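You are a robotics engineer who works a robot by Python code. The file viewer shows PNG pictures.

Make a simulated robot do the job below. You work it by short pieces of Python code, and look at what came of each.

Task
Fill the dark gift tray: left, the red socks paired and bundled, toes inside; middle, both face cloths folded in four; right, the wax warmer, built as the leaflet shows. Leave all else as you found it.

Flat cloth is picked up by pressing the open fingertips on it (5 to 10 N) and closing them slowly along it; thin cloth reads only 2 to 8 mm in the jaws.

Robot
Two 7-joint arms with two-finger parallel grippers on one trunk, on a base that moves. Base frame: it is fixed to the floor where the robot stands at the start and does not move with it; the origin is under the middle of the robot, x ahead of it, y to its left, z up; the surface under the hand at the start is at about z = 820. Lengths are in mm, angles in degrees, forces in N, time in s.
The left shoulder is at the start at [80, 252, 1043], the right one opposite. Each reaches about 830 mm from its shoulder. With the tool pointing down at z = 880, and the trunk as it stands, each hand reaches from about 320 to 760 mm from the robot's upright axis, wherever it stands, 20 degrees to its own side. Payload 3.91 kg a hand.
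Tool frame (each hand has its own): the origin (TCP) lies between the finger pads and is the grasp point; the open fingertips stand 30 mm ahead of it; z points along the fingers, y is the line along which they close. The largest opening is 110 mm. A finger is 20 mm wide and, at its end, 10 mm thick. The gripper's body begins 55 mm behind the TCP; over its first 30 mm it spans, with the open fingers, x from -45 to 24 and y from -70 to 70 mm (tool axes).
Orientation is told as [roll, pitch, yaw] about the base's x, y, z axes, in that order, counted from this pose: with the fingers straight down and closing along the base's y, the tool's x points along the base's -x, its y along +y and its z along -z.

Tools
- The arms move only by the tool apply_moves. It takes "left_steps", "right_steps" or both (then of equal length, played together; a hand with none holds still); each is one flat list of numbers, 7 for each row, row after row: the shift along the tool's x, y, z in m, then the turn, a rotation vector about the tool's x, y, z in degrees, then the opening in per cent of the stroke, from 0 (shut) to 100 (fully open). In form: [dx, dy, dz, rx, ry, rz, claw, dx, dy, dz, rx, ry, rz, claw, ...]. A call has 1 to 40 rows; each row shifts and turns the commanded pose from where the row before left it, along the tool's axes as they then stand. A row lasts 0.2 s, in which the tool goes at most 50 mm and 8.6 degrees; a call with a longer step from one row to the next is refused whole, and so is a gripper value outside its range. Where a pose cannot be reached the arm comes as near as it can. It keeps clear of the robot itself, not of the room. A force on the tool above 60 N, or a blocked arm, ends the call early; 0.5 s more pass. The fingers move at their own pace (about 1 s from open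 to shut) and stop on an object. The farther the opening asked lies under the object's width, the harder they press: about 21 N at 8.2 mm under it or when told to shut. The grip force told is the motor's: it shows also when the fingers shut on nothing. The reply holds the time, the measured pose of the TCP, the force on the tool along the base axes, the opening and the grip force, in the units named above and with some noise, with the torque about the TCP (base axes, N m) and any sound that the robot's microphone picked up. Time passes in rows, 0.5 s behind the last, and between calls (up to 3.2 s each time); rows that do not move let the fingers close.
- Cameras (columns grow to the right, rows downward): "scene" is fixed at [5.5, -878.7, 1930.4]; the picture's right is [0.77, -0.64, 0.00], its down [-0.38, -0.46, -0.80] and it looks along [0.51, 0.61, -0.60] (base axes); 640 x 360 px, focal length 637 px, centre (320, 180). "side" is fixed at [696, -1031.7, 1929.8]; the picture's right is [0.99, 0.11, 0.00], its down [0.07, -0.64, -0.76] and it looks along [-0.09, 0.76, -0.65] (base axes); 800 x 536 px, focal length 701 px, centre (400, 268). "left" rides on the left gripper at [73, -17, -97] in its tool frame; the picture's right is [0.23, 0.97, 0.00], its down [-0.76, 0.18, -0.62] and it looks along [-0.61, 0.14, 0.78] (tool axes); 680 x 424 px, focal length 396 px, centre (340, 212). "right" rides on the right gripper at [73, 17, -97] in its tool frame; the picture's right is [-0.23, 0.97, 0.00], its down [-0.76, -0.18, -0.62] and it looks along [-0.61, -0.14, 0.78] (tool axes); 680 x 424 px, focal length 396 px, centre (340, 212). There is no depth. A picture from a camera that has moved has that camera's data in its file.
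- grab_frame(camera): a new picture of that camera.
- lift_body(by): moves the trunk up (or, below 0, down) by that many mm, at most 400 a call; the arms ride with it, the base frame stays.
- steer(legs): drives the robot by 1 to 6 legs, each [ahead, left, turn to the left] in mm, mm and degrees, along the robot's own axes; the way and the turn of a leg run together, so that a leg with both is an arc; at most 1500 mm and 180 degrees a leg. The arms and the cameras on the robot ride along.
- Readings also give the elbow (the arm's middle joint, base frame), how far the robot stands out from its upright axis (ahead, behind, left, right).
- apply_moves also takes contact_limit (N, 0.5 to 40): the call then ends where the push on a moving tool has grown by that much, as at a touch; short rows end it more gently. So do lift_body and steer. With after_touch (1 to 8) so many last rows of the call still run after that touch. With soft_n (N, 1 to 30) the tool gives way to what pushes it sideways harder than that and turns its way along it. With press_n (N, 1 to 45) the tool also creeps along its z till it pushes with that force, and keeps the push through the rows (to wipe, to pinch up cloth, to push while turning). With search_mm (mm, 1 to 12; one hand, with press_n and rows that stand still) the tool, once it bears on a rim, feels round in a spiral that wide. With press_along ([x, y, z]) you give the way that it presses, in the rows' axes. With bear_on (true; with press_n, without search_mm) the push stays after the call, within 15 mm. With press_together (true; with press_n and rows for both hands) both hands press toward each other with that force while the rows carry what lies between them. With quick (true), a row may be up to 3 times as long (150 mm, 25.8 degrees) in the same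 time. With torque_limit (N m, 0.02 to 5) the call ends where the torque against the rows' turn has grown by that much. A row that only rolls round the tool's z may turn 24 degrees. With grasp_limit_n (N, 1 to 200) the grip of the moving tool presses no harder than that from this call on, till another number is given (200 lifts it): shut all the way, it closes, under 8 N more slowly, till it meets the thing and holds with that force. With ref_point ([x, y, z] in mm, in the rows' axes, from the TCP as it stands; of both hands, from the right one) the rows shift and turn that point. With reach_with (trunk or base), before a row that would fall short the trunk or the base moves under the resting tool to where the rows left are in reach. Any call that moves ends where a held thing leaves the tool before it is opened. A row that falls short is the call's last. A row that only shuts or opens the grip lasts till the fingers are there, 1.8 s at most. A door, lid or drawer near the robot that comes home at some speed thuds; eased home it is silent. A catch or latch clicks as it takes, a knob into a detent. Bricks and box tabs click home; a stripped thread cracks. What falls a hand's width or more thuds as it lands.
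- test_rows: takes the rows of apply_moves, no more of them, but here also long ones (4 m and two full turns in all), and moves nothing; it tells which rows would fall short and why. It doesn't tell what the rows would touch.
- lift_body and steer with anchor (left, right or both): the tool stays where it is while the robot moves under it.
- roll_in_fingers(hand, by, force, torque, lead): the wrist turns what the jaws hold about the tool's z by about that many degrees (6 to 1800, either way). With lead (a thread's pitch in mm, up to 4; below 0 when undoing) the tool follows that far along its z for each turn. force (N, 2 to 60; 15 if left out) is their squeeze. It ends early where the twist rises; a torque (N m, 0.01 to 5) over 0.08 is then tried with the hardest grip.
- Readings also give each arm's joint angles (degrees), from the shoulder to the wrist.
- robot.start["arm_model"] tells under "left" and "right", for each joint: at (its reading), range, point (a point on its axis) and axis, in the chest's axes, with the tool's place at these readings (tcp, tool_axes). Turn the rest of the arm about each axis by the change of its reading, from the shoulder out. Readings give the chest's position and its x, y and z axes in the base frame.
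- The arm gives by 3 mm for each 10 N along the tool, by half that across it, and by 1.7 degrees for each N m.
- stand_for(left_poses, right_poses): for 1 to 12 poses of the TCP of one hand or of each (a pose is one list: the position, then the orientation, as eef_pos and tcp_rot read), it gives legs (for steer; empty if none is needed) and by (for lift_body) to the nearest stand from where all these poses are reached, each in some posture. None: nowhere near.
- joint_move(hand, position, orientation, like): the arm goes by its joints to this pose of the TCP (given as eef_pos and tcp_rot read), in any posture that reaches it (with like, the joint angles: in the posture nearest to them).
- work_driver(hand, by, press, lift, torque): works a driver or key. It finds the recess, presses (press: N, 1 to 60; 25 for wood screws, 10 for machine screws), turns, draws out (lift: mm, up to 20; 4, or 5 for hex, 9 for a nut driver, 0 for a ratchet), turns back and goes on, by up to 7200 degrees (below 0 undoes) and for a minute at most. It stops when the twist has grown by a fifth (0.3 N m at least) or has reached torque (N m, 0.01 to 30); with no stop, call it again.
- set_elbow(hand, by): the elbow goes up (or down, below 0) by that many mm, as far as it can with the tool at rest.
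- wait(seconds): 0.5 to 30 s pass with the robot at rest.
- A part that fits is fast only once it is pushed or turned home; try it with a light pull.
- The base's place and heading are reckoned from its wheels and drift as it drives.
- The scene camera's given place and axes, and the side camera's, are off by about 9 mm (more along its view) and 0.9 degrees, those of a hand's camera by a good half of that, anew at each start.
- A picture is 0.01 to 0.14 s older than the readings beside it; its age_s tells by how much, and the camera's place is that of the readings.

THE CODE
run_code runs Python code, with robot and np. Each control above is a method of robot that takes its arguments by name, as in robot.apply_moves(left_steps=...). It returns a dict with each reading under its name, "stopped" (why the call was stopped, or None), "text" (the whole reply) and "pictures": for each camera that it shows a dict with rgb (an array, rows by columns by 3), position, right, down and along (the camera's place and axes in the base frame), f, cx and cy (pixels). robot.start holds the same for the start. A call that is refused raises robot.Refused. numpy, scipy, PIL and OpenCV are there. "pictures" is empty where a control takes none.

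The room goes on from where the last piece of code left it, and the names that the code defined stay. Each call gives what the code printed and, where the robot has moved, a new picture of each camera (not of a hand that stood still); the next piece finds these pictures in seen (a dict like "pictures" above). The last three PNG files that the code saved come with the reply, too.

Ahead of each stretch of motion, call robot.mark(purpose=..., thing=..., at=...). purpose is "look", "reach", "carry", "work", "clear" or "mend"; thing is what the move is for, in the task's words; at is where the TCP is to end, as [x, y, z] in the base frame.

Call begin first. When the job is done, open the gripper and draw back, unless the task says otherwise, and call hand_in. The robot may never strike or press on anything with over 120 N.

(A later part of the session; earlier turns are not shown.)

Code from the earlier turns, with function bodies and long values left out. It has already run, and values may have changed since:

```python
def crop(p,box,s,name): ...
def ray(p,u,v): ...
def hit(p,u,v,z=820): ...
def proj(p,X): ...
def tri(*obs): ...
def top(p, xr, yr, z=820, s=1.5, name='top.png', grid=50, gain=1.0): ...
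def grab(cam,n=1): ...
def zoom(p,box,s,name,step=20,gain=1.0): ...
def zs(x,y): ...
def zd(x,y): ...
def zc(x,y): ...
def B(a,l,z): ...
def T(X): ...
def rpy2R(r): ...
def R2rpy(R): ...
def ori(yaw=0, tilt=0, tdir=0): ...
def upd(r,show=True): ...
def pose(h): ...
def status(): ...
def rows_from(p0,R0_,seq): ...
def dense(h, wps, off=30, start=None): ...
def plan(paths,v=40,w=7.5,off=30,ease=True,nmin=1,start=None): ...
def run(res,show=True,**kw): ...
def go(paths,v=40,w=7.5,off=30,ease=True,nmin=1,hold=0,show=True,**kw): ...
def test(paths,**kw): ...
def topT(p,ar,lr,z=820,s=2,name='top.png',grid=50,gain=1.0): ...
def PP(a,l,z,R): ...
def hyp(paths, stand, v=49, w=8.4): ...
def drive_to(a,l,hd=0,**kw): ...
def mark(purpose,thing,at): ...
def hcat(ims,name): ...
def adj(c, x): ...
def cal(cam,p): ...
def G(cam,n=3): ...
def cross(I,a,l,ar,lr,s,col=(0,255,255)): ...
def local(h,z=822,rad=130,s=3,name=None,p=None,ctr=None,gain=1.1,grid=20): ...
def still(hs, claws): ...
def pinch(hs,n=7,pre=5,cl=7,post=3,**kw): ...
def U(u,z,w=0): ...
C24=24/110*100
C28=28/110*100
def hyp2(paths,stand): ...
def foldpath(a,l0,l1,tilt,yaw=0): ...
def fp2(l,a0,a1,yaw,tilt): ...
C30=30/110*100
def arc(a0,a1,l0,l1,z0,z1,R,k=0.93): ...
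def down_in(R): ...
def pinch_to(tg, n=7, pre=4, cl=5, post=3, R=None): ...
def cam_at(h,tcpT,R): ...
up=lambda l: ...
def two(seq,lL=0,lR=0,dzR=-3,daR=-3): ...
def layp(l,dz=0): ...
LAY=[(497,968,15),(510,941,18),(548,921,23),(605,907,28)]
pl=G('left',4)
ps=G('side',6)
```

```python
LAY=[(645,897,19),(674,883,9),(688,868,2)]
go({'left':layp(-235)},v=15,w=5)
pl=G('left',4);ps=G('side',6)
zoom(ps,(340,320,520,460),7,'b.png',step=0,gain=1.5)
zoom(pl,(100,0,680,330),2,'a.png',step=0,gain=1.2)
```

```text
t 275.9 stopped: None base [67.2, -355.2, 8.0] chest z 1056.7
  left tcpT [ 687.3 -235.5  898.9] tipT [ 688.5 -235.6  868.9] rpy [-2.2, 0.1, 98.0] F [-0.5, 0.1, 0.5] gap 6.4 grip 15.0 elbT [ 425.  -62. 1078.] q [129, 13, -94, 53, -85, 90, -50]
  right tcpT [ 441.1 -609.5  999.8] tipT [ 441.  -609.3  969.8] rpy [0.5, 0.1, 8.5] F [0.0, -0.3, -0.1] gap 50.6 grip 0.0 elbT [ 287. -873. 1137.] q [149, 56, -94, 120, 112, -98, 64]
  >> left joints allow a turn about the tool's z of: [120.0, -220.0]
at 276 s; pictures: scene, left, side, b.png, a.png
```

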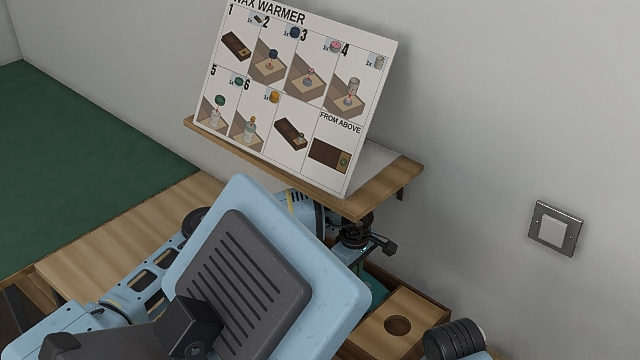

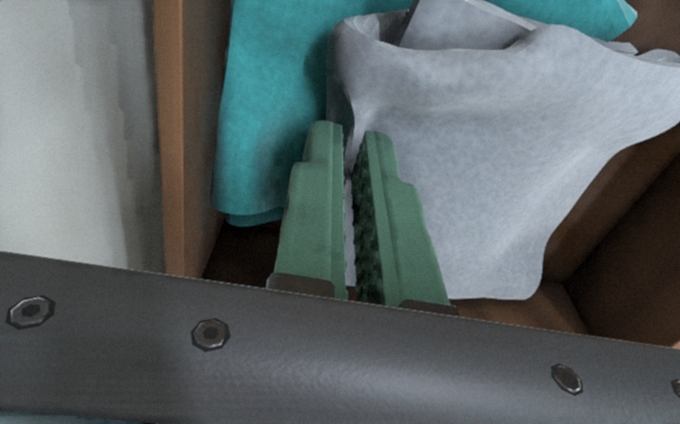

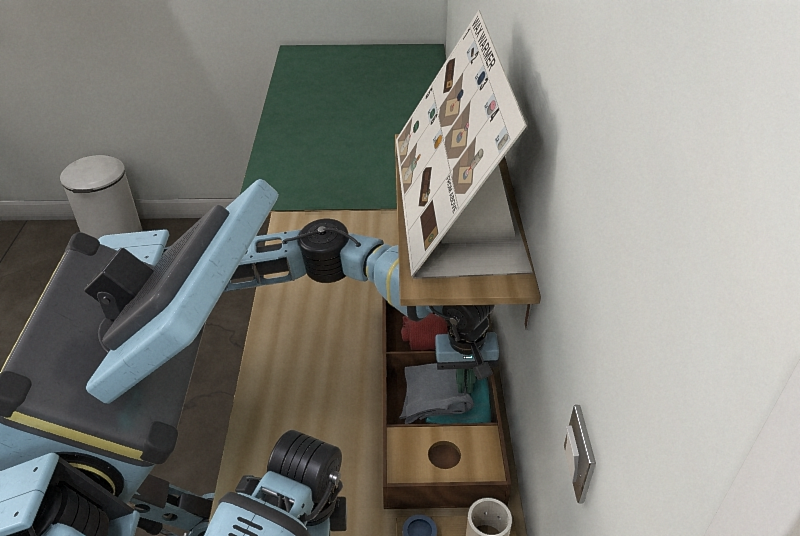

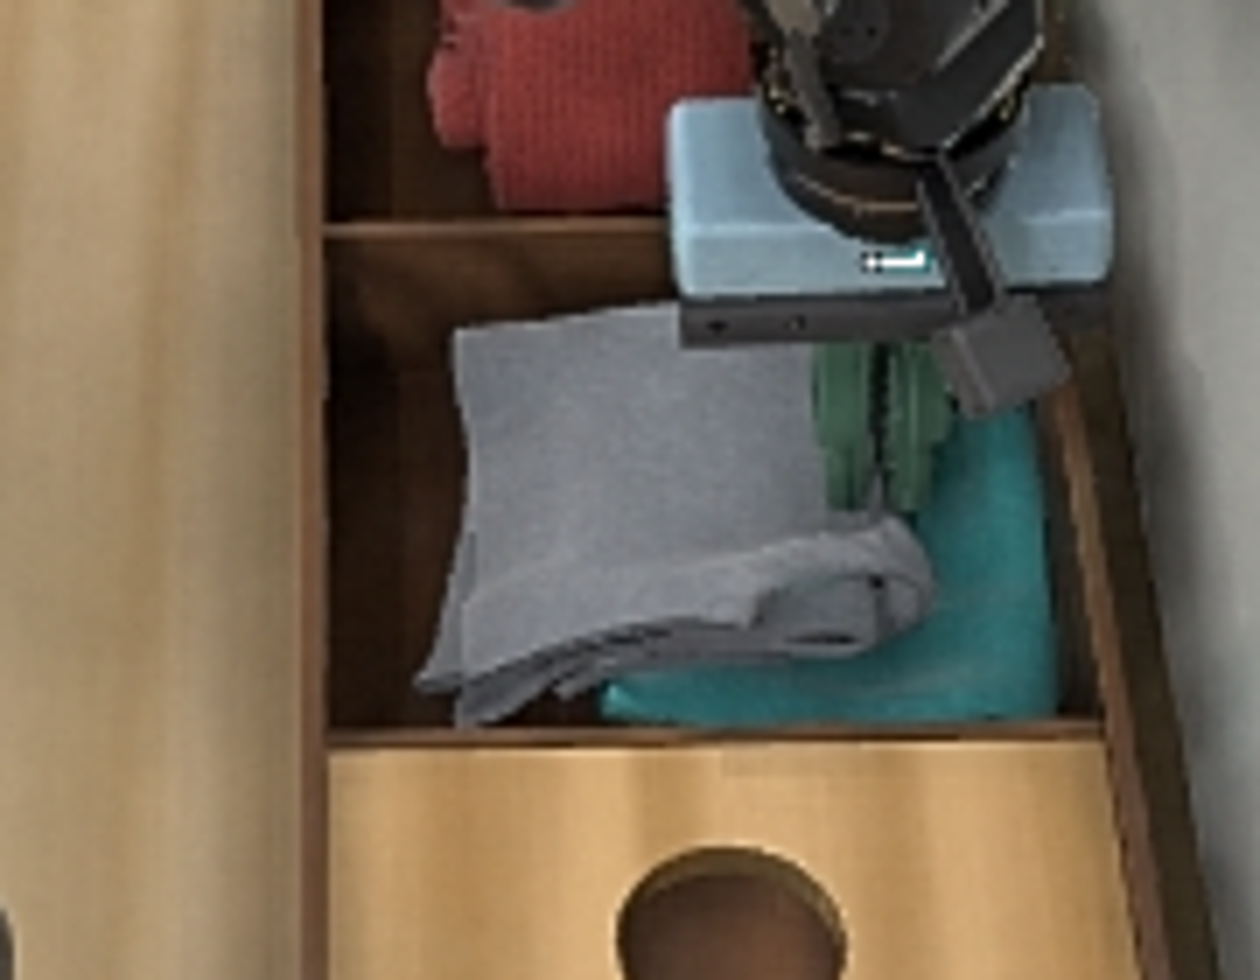

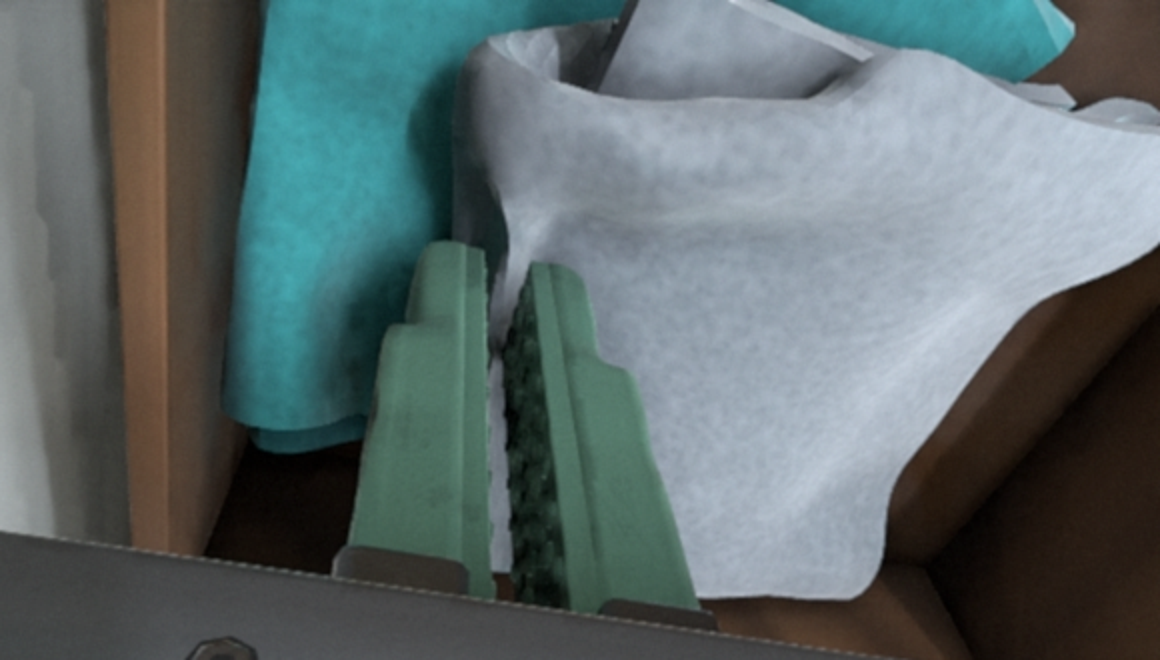

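```python
mark('clear','grey face cloth',B(590,-235,941))
go({'left':[(B(693,-235.5,869),ori(90,2,0),20)]},v=3,w=5,hold=1,show=False)
go({'left':[(B(692,-235,886),ori(90,8,0),20),(B(660,-235,901),ori(90,22,0),20),(B(605,-235,915),ori(90,29,0),20)]},v=22,w=6)
pl=G('left',4);ps=G('side',8)
zoom(ps,(340,320,520,460),7,'b.png',step=0,gain=1.5)
zoom(pl,(100,0,680,330),2,'a.png',step=0,gain=1.2)
```

```text
t 279.0 stopped: None base [67.2, -355.1, 8.0] chest z 1056.9
  left tcpT [ 590.3 -234.9  941.5] tipT [ 605.  -235.1  915.3] rpy [-29.2, 0.3, 98.0] F [0.4, -0.1, -0.9] gap 22.1 grip 0.0 elbT [ 380.   50. 1117.] q [138, 34, -98, 108, -106, 79, -13]
  right tcpT [ 441.1 -609.4  999.8] tipT [ 441.  -609.2  969.8] rpy [0.5, 0.1, 8.5] F [0.1, -0.3, 0.1] gap 50.6 grip 0.1 elbT [ 287. -873. 1136.] q [149, 56, -94, 120, 112, -98, 64]
  >> left joints allow a turn about the tool's z of: [160.0, -190.0]
at 279 s; pictures: scene, left, side, b.png, a.png
```

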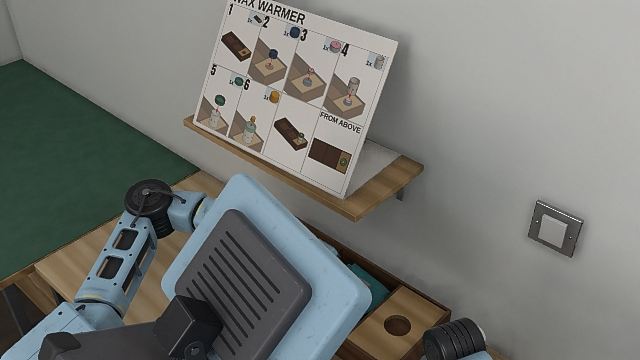

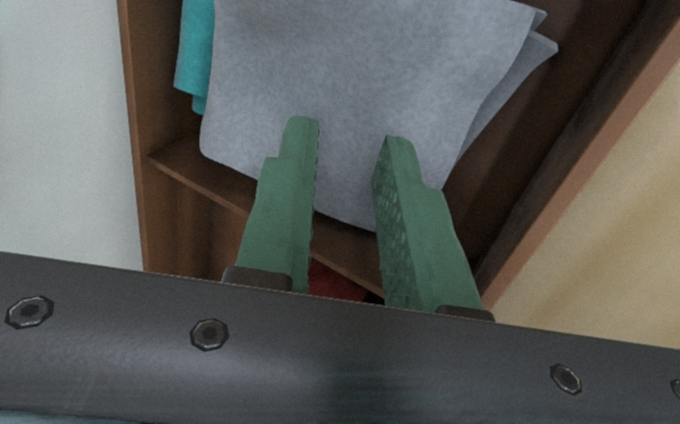

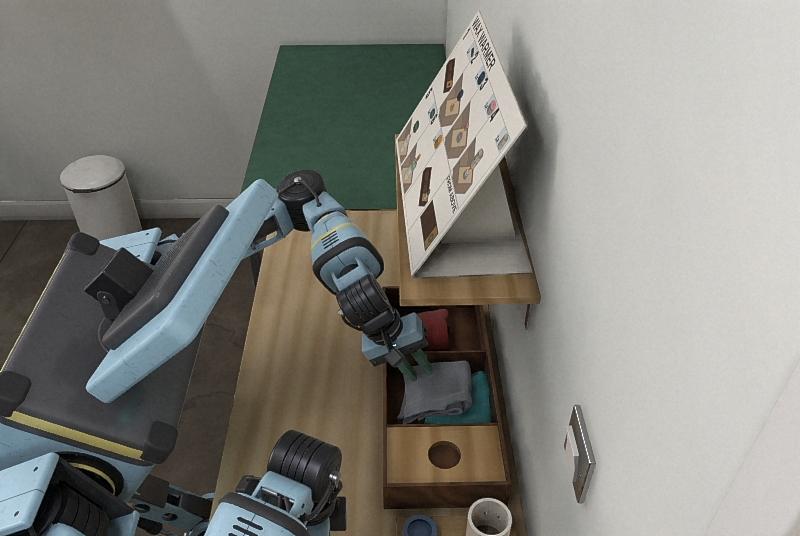

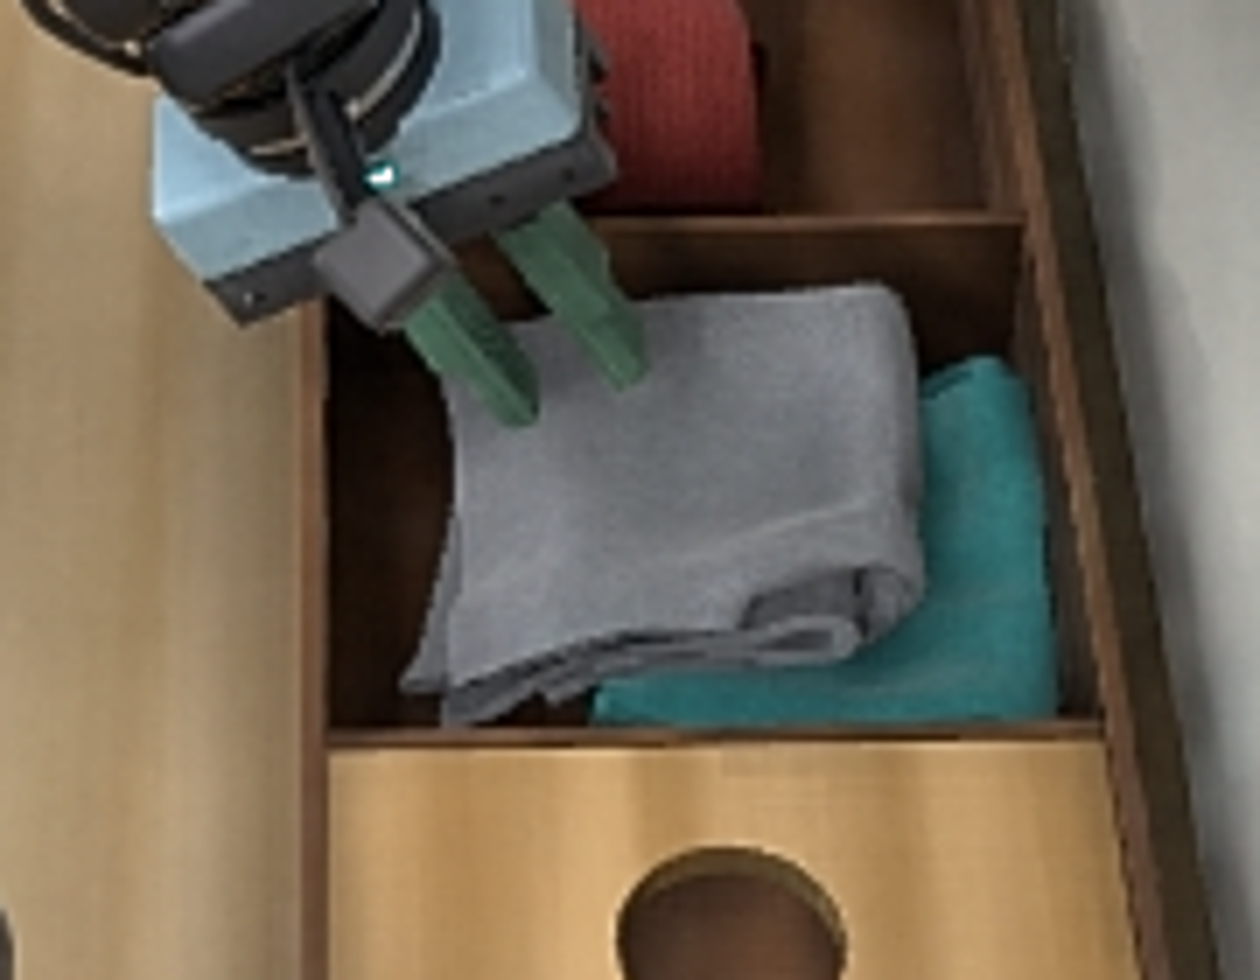

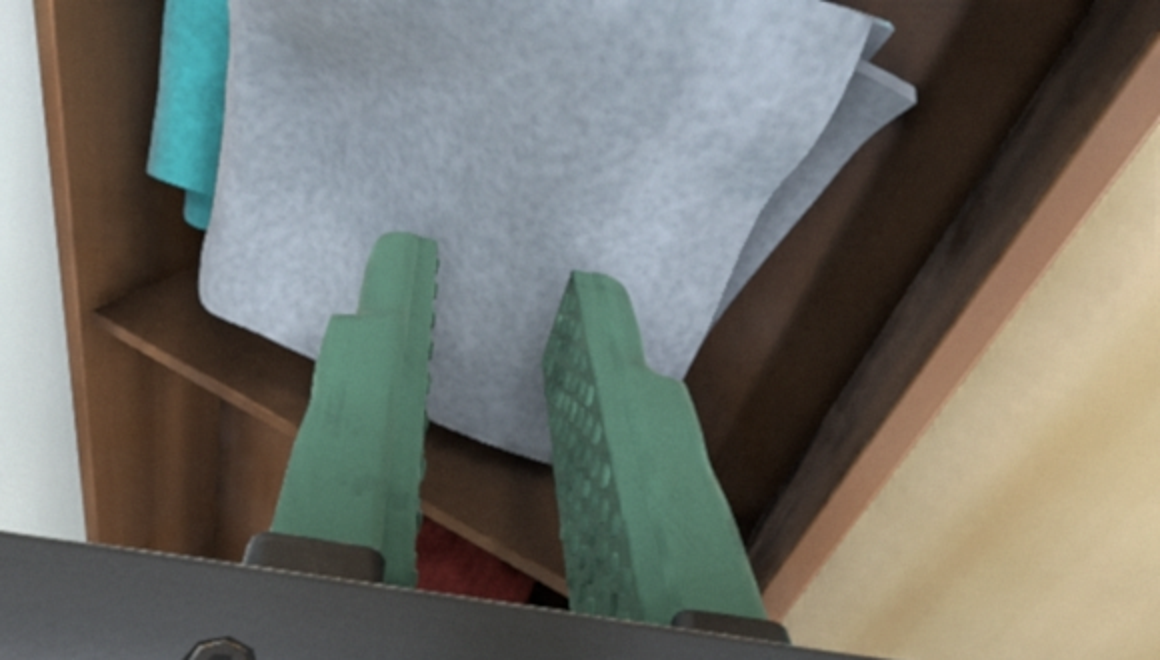

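```python
ps=G('side',16)
zoom(ps,(390,385,495,432),14,'a.png',step=0,gain=1.7)
topT(ps,(530,760),(-330,-130),z=858,s=5,name='b.png',grid=20,gain=1.7)
topT(pl,(530,760),(-330,-130),z=862,s=5,name='c.png',grid=20,gain=1.2)
```

```text
at 279 s; pictures: a.png, b.png, c.png
```

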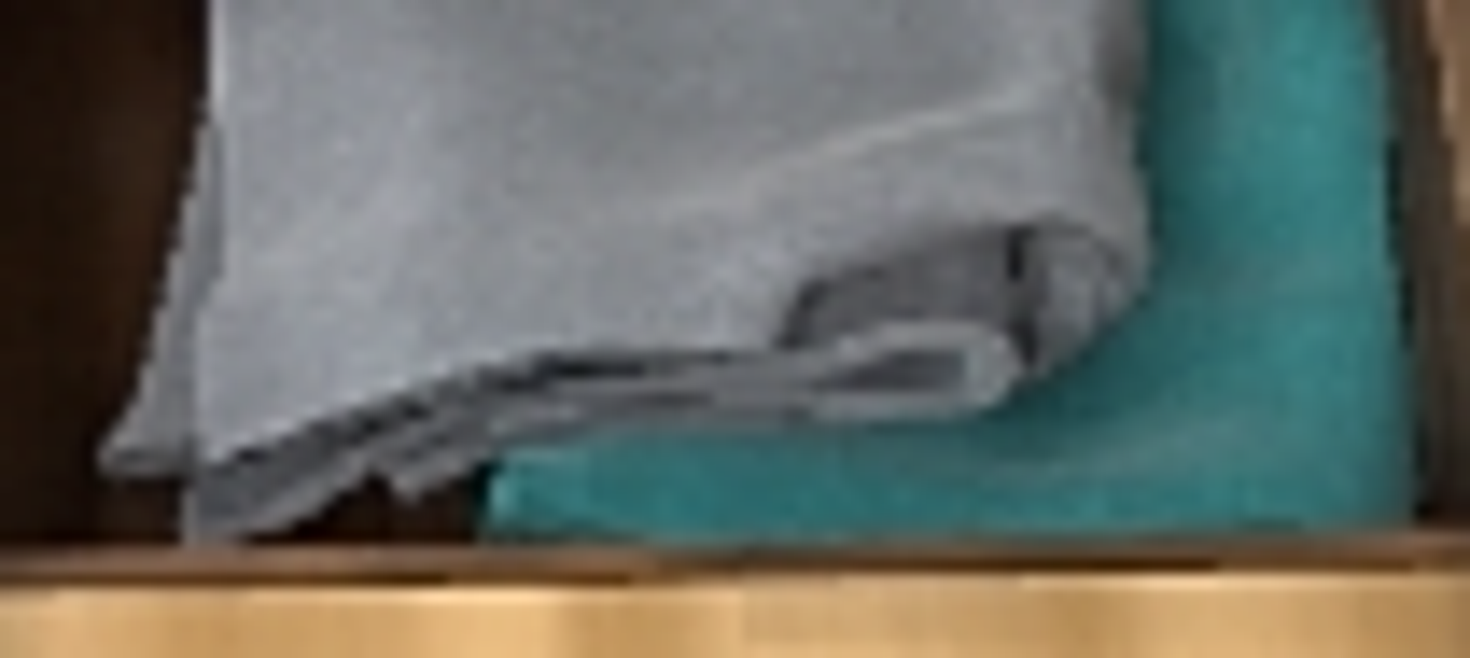

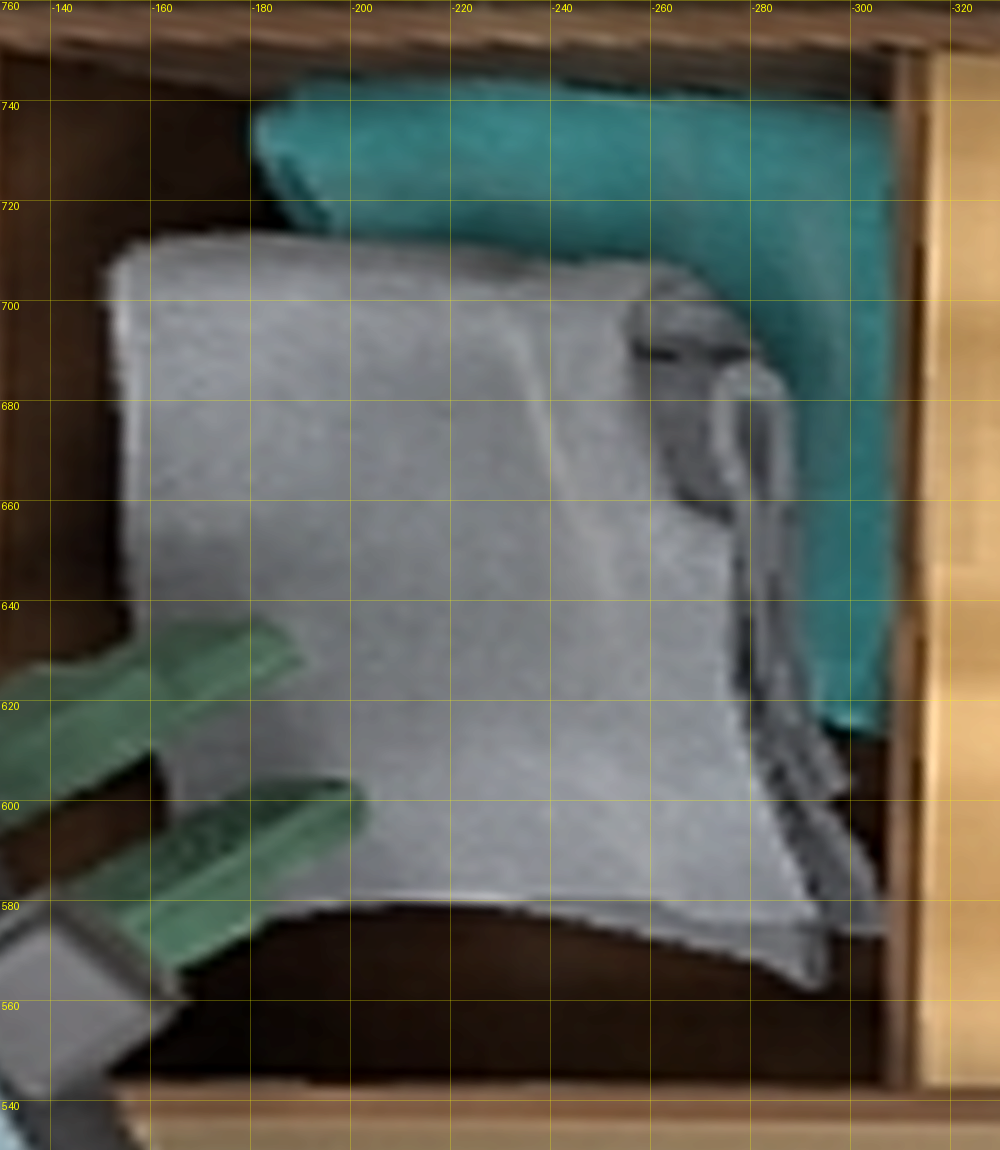

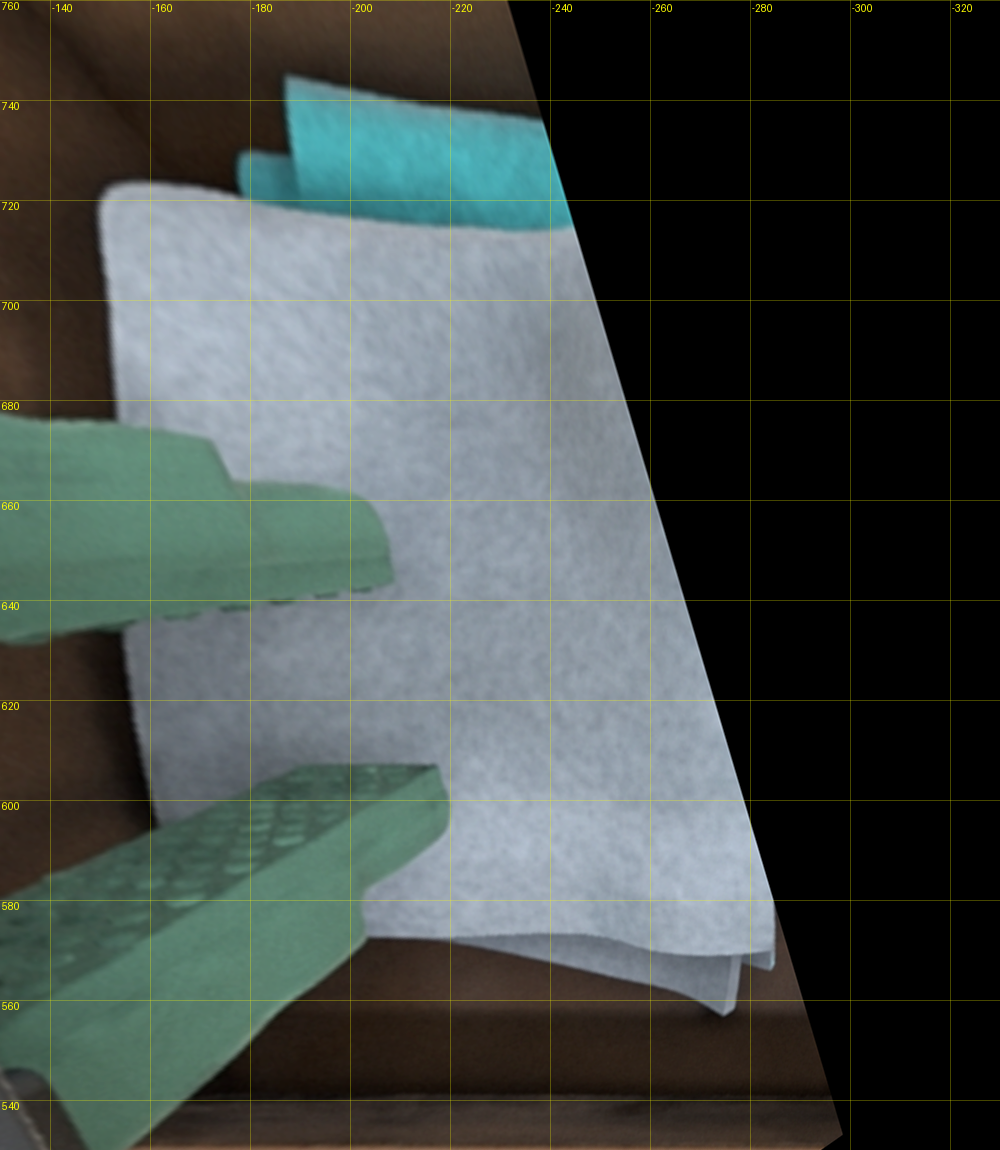

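```python
P={'left':[(B(652,-278,901),ori(90,22,0),C28),(B(680,-295,886),ori(90,8,0),C30)]}
t=robot.test_rows(**plan(P,v=22,w=6));print(t['text'])
mark('mend','grey face cloth',B(676,-295,916))
go(P,v=22,w=6)
pl2=G('left',6)
zoom(pl2,(150,0,680,300),2.8,'a.png',step=20,gain=1.2)
topT(pl2,(530,760),(-345,-180),z=858,s=5,name='c.png',grid=20,gain=1.2)
print(T(pl2['position']))
```

```text
every row is in reach
t 281.0 stopped: None base [67.2, -355.2, 8.0] chest z 1056.6
  left tcpT [ 676.  -295.3  914.1] tipT [ 680.1 -295.2  884.4] rpy [-7.8, -0.1, 98.0] F [0.1, 0.1, -0.3] gap 28.2 grip 0.0 elbT [ 425.  -84. 1091.] q [132, 9, -95, 59, -87, 86, -41]
  right tcpT [ 441.1 -609.4  999.8] tipT [ 441.  -609.2  969.8] rpy [0.5, 0.1, 8.5] F [0.2, -0.2, 0.1] gap 50.6 grip 0.1 elbT [ 287. -873. 1136.] q [149, 56, -94, 120, 112, -98, 64]
  >> left joints allow a turn about the tool's z of: [130.0, -210.0]
[ 680.48276604 -360.86073994 1007.22224085]
at 281 s; pictures: scene, left, side, a.png, c.png
```

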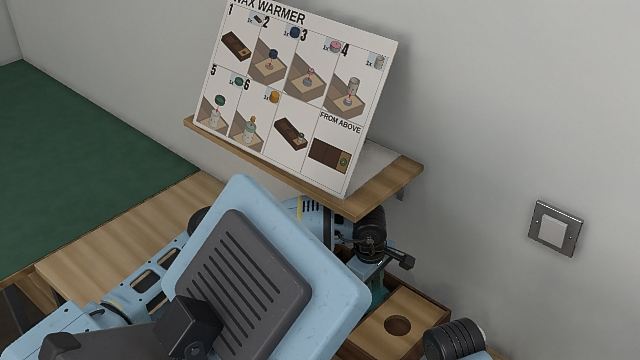

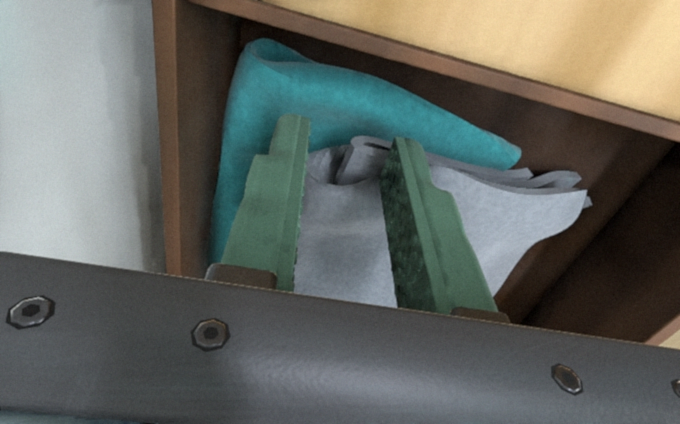

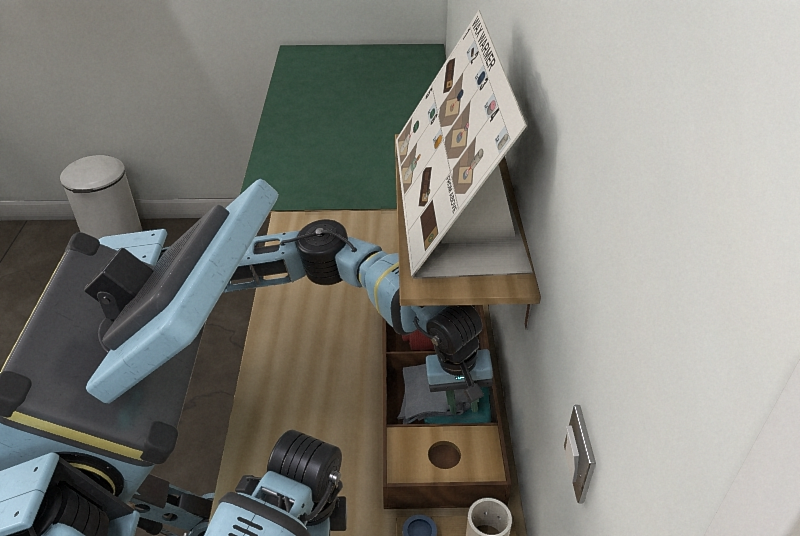

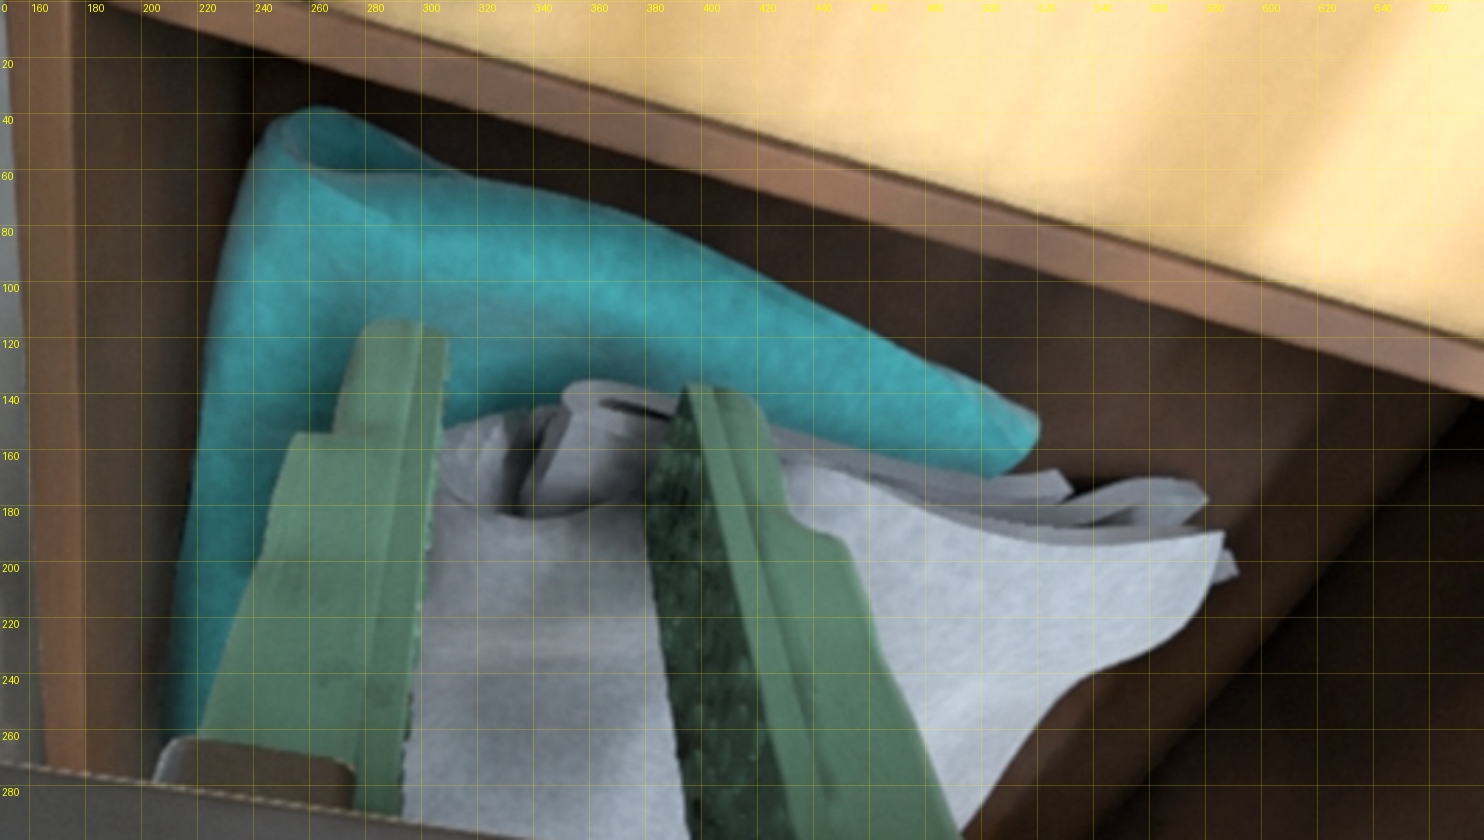

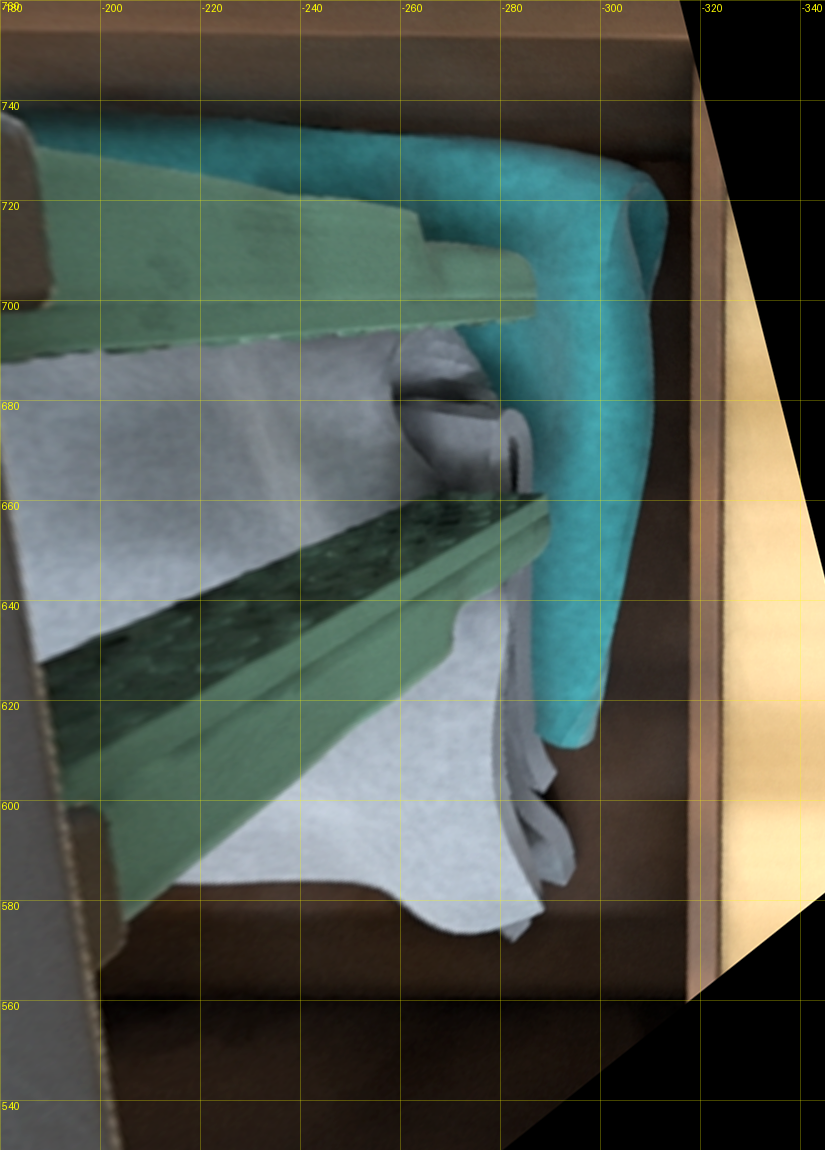

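```python
c1=tri((pl,534,10),(pl2,586.5,190));c2=tri((pl,545.5,14),(pl2,580,177));c3=tri((pl,557,48.5),(pl2,591,204))
for c in (c1,c2,c3): print(T(c[0]).round(1),c[1])
# side picture pixels (from the 14x zoom)
S={'c1':(390+197/14-.5,385+470/14-.5),'c2':(390+190/14-.5,385+540/14-.5),'c3':(390+102/14-.5,385+462/14-.5),'c4':(390+403/14-.5,385+497/14-.5),
   'loopend':(390+1020/14-.5,385+365/14-.5),'looptop':(390+940/14-.5,385+325/14-.5),'hood':(390+1020/14-.5,385+222/14-.5),'teal':(390+480/14-.5,385+520/14-.5)}
off=np.mean([proj(ps,c[0])-np.array(S[k]) for c,k in((c1,'c1'),(c3,'c3'))],0);print(off,[proj(ps,c[0])-np.array(S[k]) for c,k in((c1,'c1'),(c2,'c2'),(c3,'c3'))])
L={'c4':(527,168),'loopend':(350,141),'looptop':(365,147),'hood':(334,185),'c2':(580,177),'teal':(519,152)}
for k in L:
    X,e=tri((ps,*(np.array(S[k])+off)),(pl2,*L[k]));print(k,T(X).round(1),e)
```

```text
[ 571.2 -283.2  848.1] [array([ 1.2, -1.1]), array([-1. ,  0.7])]
[ 567.4 -281.5  832.6] [array([ 0.7, -0.6]), array([-0.5,  0.4])]
[ 557.  -271.7  837.2] [array([ 0.2, -0.2]), array([-0.1,  0.1])]
[-2.77622583 -1.8147388 ] [array([-2.4157248 , -1.55202327]), array([-3.93357181, -2.19109187]), array([-3.13672685, -2.07745434])]
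c4 [ 598.5 -284.7  844.2] [array([-0.1, -0.1]), array([-0. , -0.4])]
loopend [ 679.2 -296.1  884.5] [array([-0.3, -0.1]), array([-1. , -1.1])]
looptop [ 671.1 -295.4  889. ] [array([1.2, 1. ]), array([5. , 7.1])]
hood [ 679.7 -288.7  903.7] [array([0.3, 0.4]), array([1. , 2.3])]
c2 [ 569.3 -283.5  835. ] [array([-0.1, -0.3]), array([-0.1, -1.4])]
teal [ 608.4 -293.7  850.5] [array([-0.1, -0.1]), array([-0. , -0.4])]
at 281 s; pictures: none, as the robot has not moved
```

```python
mark('mend','grey face cloth',B(670,-286,886))
go({'left':[(B(672,-287,871),ori(90,4,0),C24),(B(670,-286,856),ori(90,3,0),C24)]},v=10,w=5)
pl3=G('left',6);ps=G('side',8)
zoom(pl3,(220,30,500,230),5,'a.png',step=20,gain=1.2)
zoom(ps,(420,370,510,435),12,'b.png',step=0,gain=1.7)
```

```text
t 282.7 stopped: None base [67.2, -355.1, 8.0] chest z 1056.7
  left tcpT [ 667.7 -286.8  888. ] tipT [ 669.3 -286.7  858. ] rpy [-3.0, -0.2, 97.9] F [0.1, -0.1, 3.4] gap 21.8 grip 0.4 elbT [ 427.  -82. 1076.] q [129, 10, -95, 57, -85, 88, -43]
  right tcpT [ 440.8 -609.5  999.9] tipT [ 440.7 -609.2  969.9] rpy [0.5, 0.1, 8.5] F [0.3, -0.2, -0.1] gap 50.6 grip 0.0 elbT [ 287. -873. 1136.] q [149, 56, -94, 120, 112, -98, 64]
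  >> left joints allow a turn about the tool's z of: [120.0, -210.0]
at 283 s; pictures: scene, left, side, a.png, b.png
```

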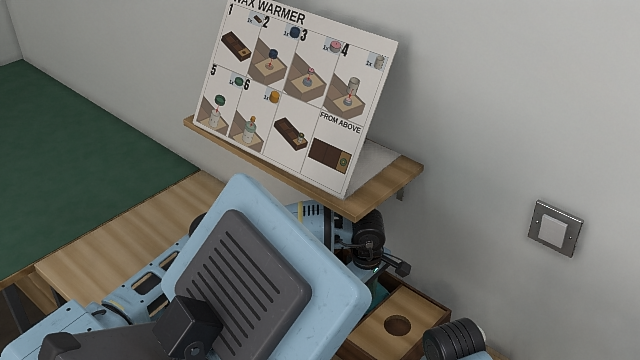

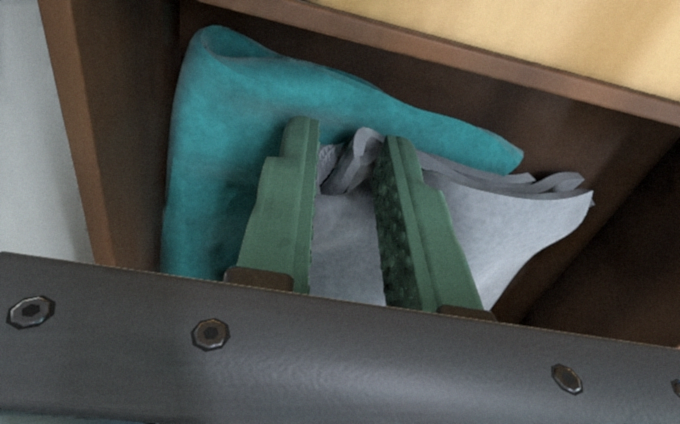

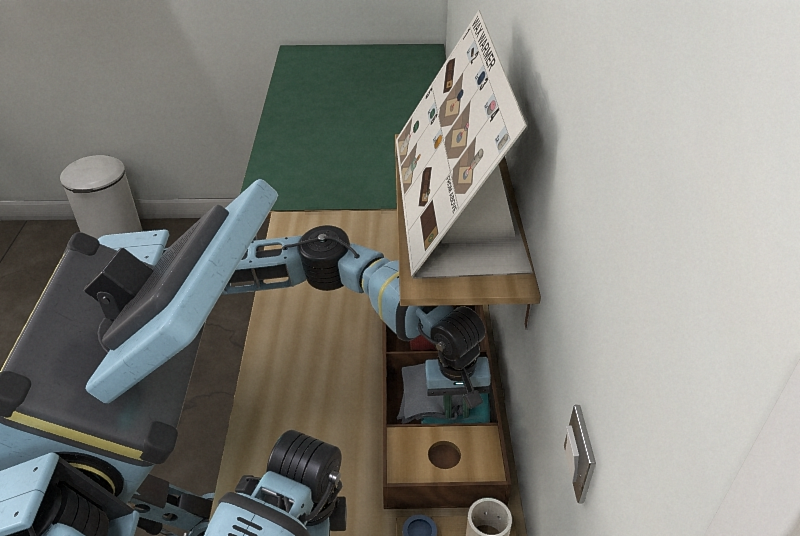

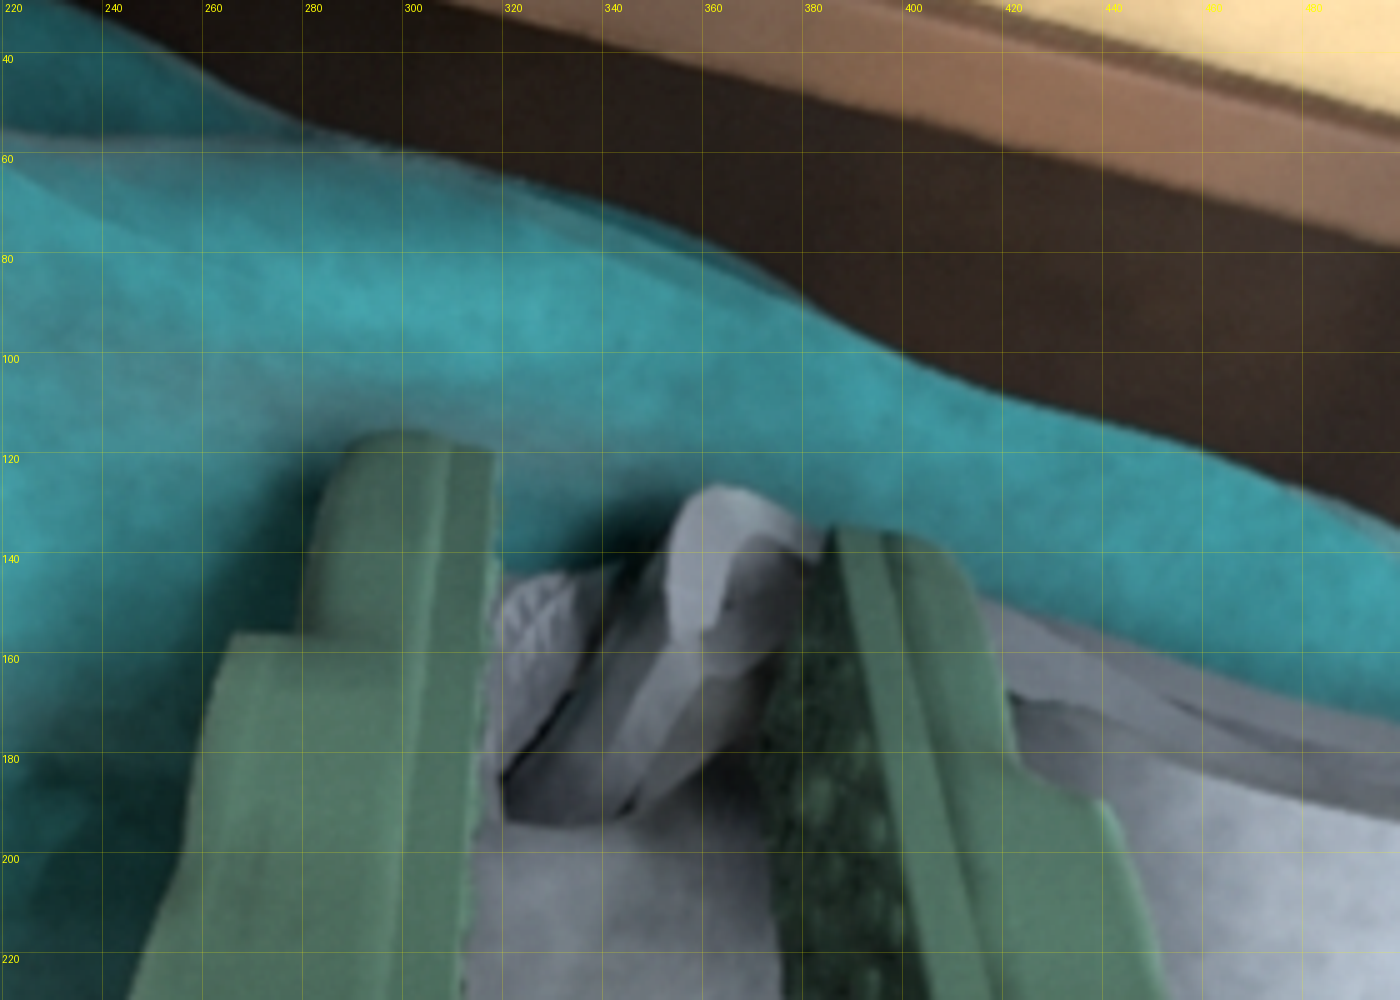

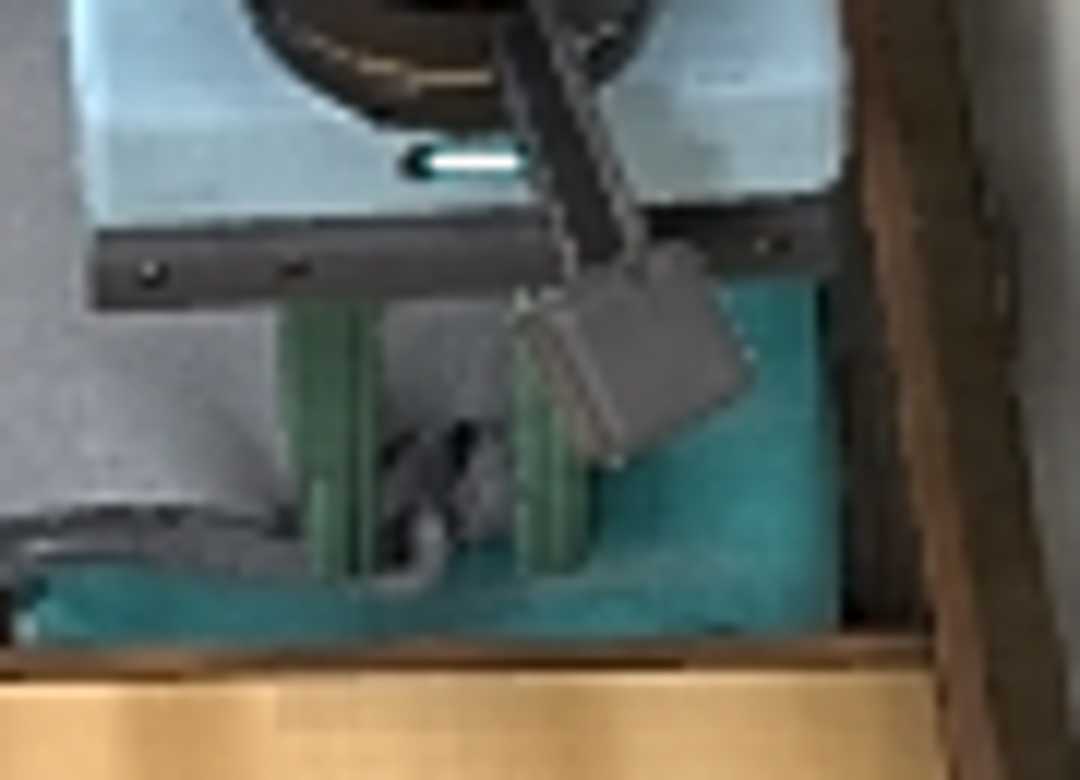

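```python
go({'left':[(B(667.5,-286.7,859.6),ori(90,9,0),16),(B(662,-286.7,858.8),ori(90,9,0),0)]},v=3,w=4,hold=3)
pl4=G('left',6);ps=G('side',8)
zoom(pl4,(220,30,620,260),3.7,'a.png',step=20,gain=1.2)
zoom(ps,(400,360,510,435),10,'b.png',step=0,gain=1.7)
```

```text
t 284.4 stopped: None base [67.2, -355.2, 8.0] chest z 1056.6
  left tcpT [ 658.3 -285.8  888.4] tipT [ 663.1 -285.9  858.8] rpy [-9.1, 0.2, 98.0] F [0.6, -0.1, 2.7] gap 4.5 grip 21.0 elbT [ 423.  -54. 1081.] q [130, 14, -96, 69, -90, 83, -36]
  right tcpT [ 441.  -609.6  999.8] tipT [ 440.9 -609.3  969.8] rpy [0.5, 0.1, 8.5] F [0.3, -0.1, 0.0] gap 50.6 grip 0.0 elbT [ 287. -873. 1136.] q [149, 56, -94, 120, 112, -98, 64]
  >> left joints allow a turn about the tool's z of: [130.0, -200.0]
at 284 s; pictures: scene, left, side, a.png, b.png
```

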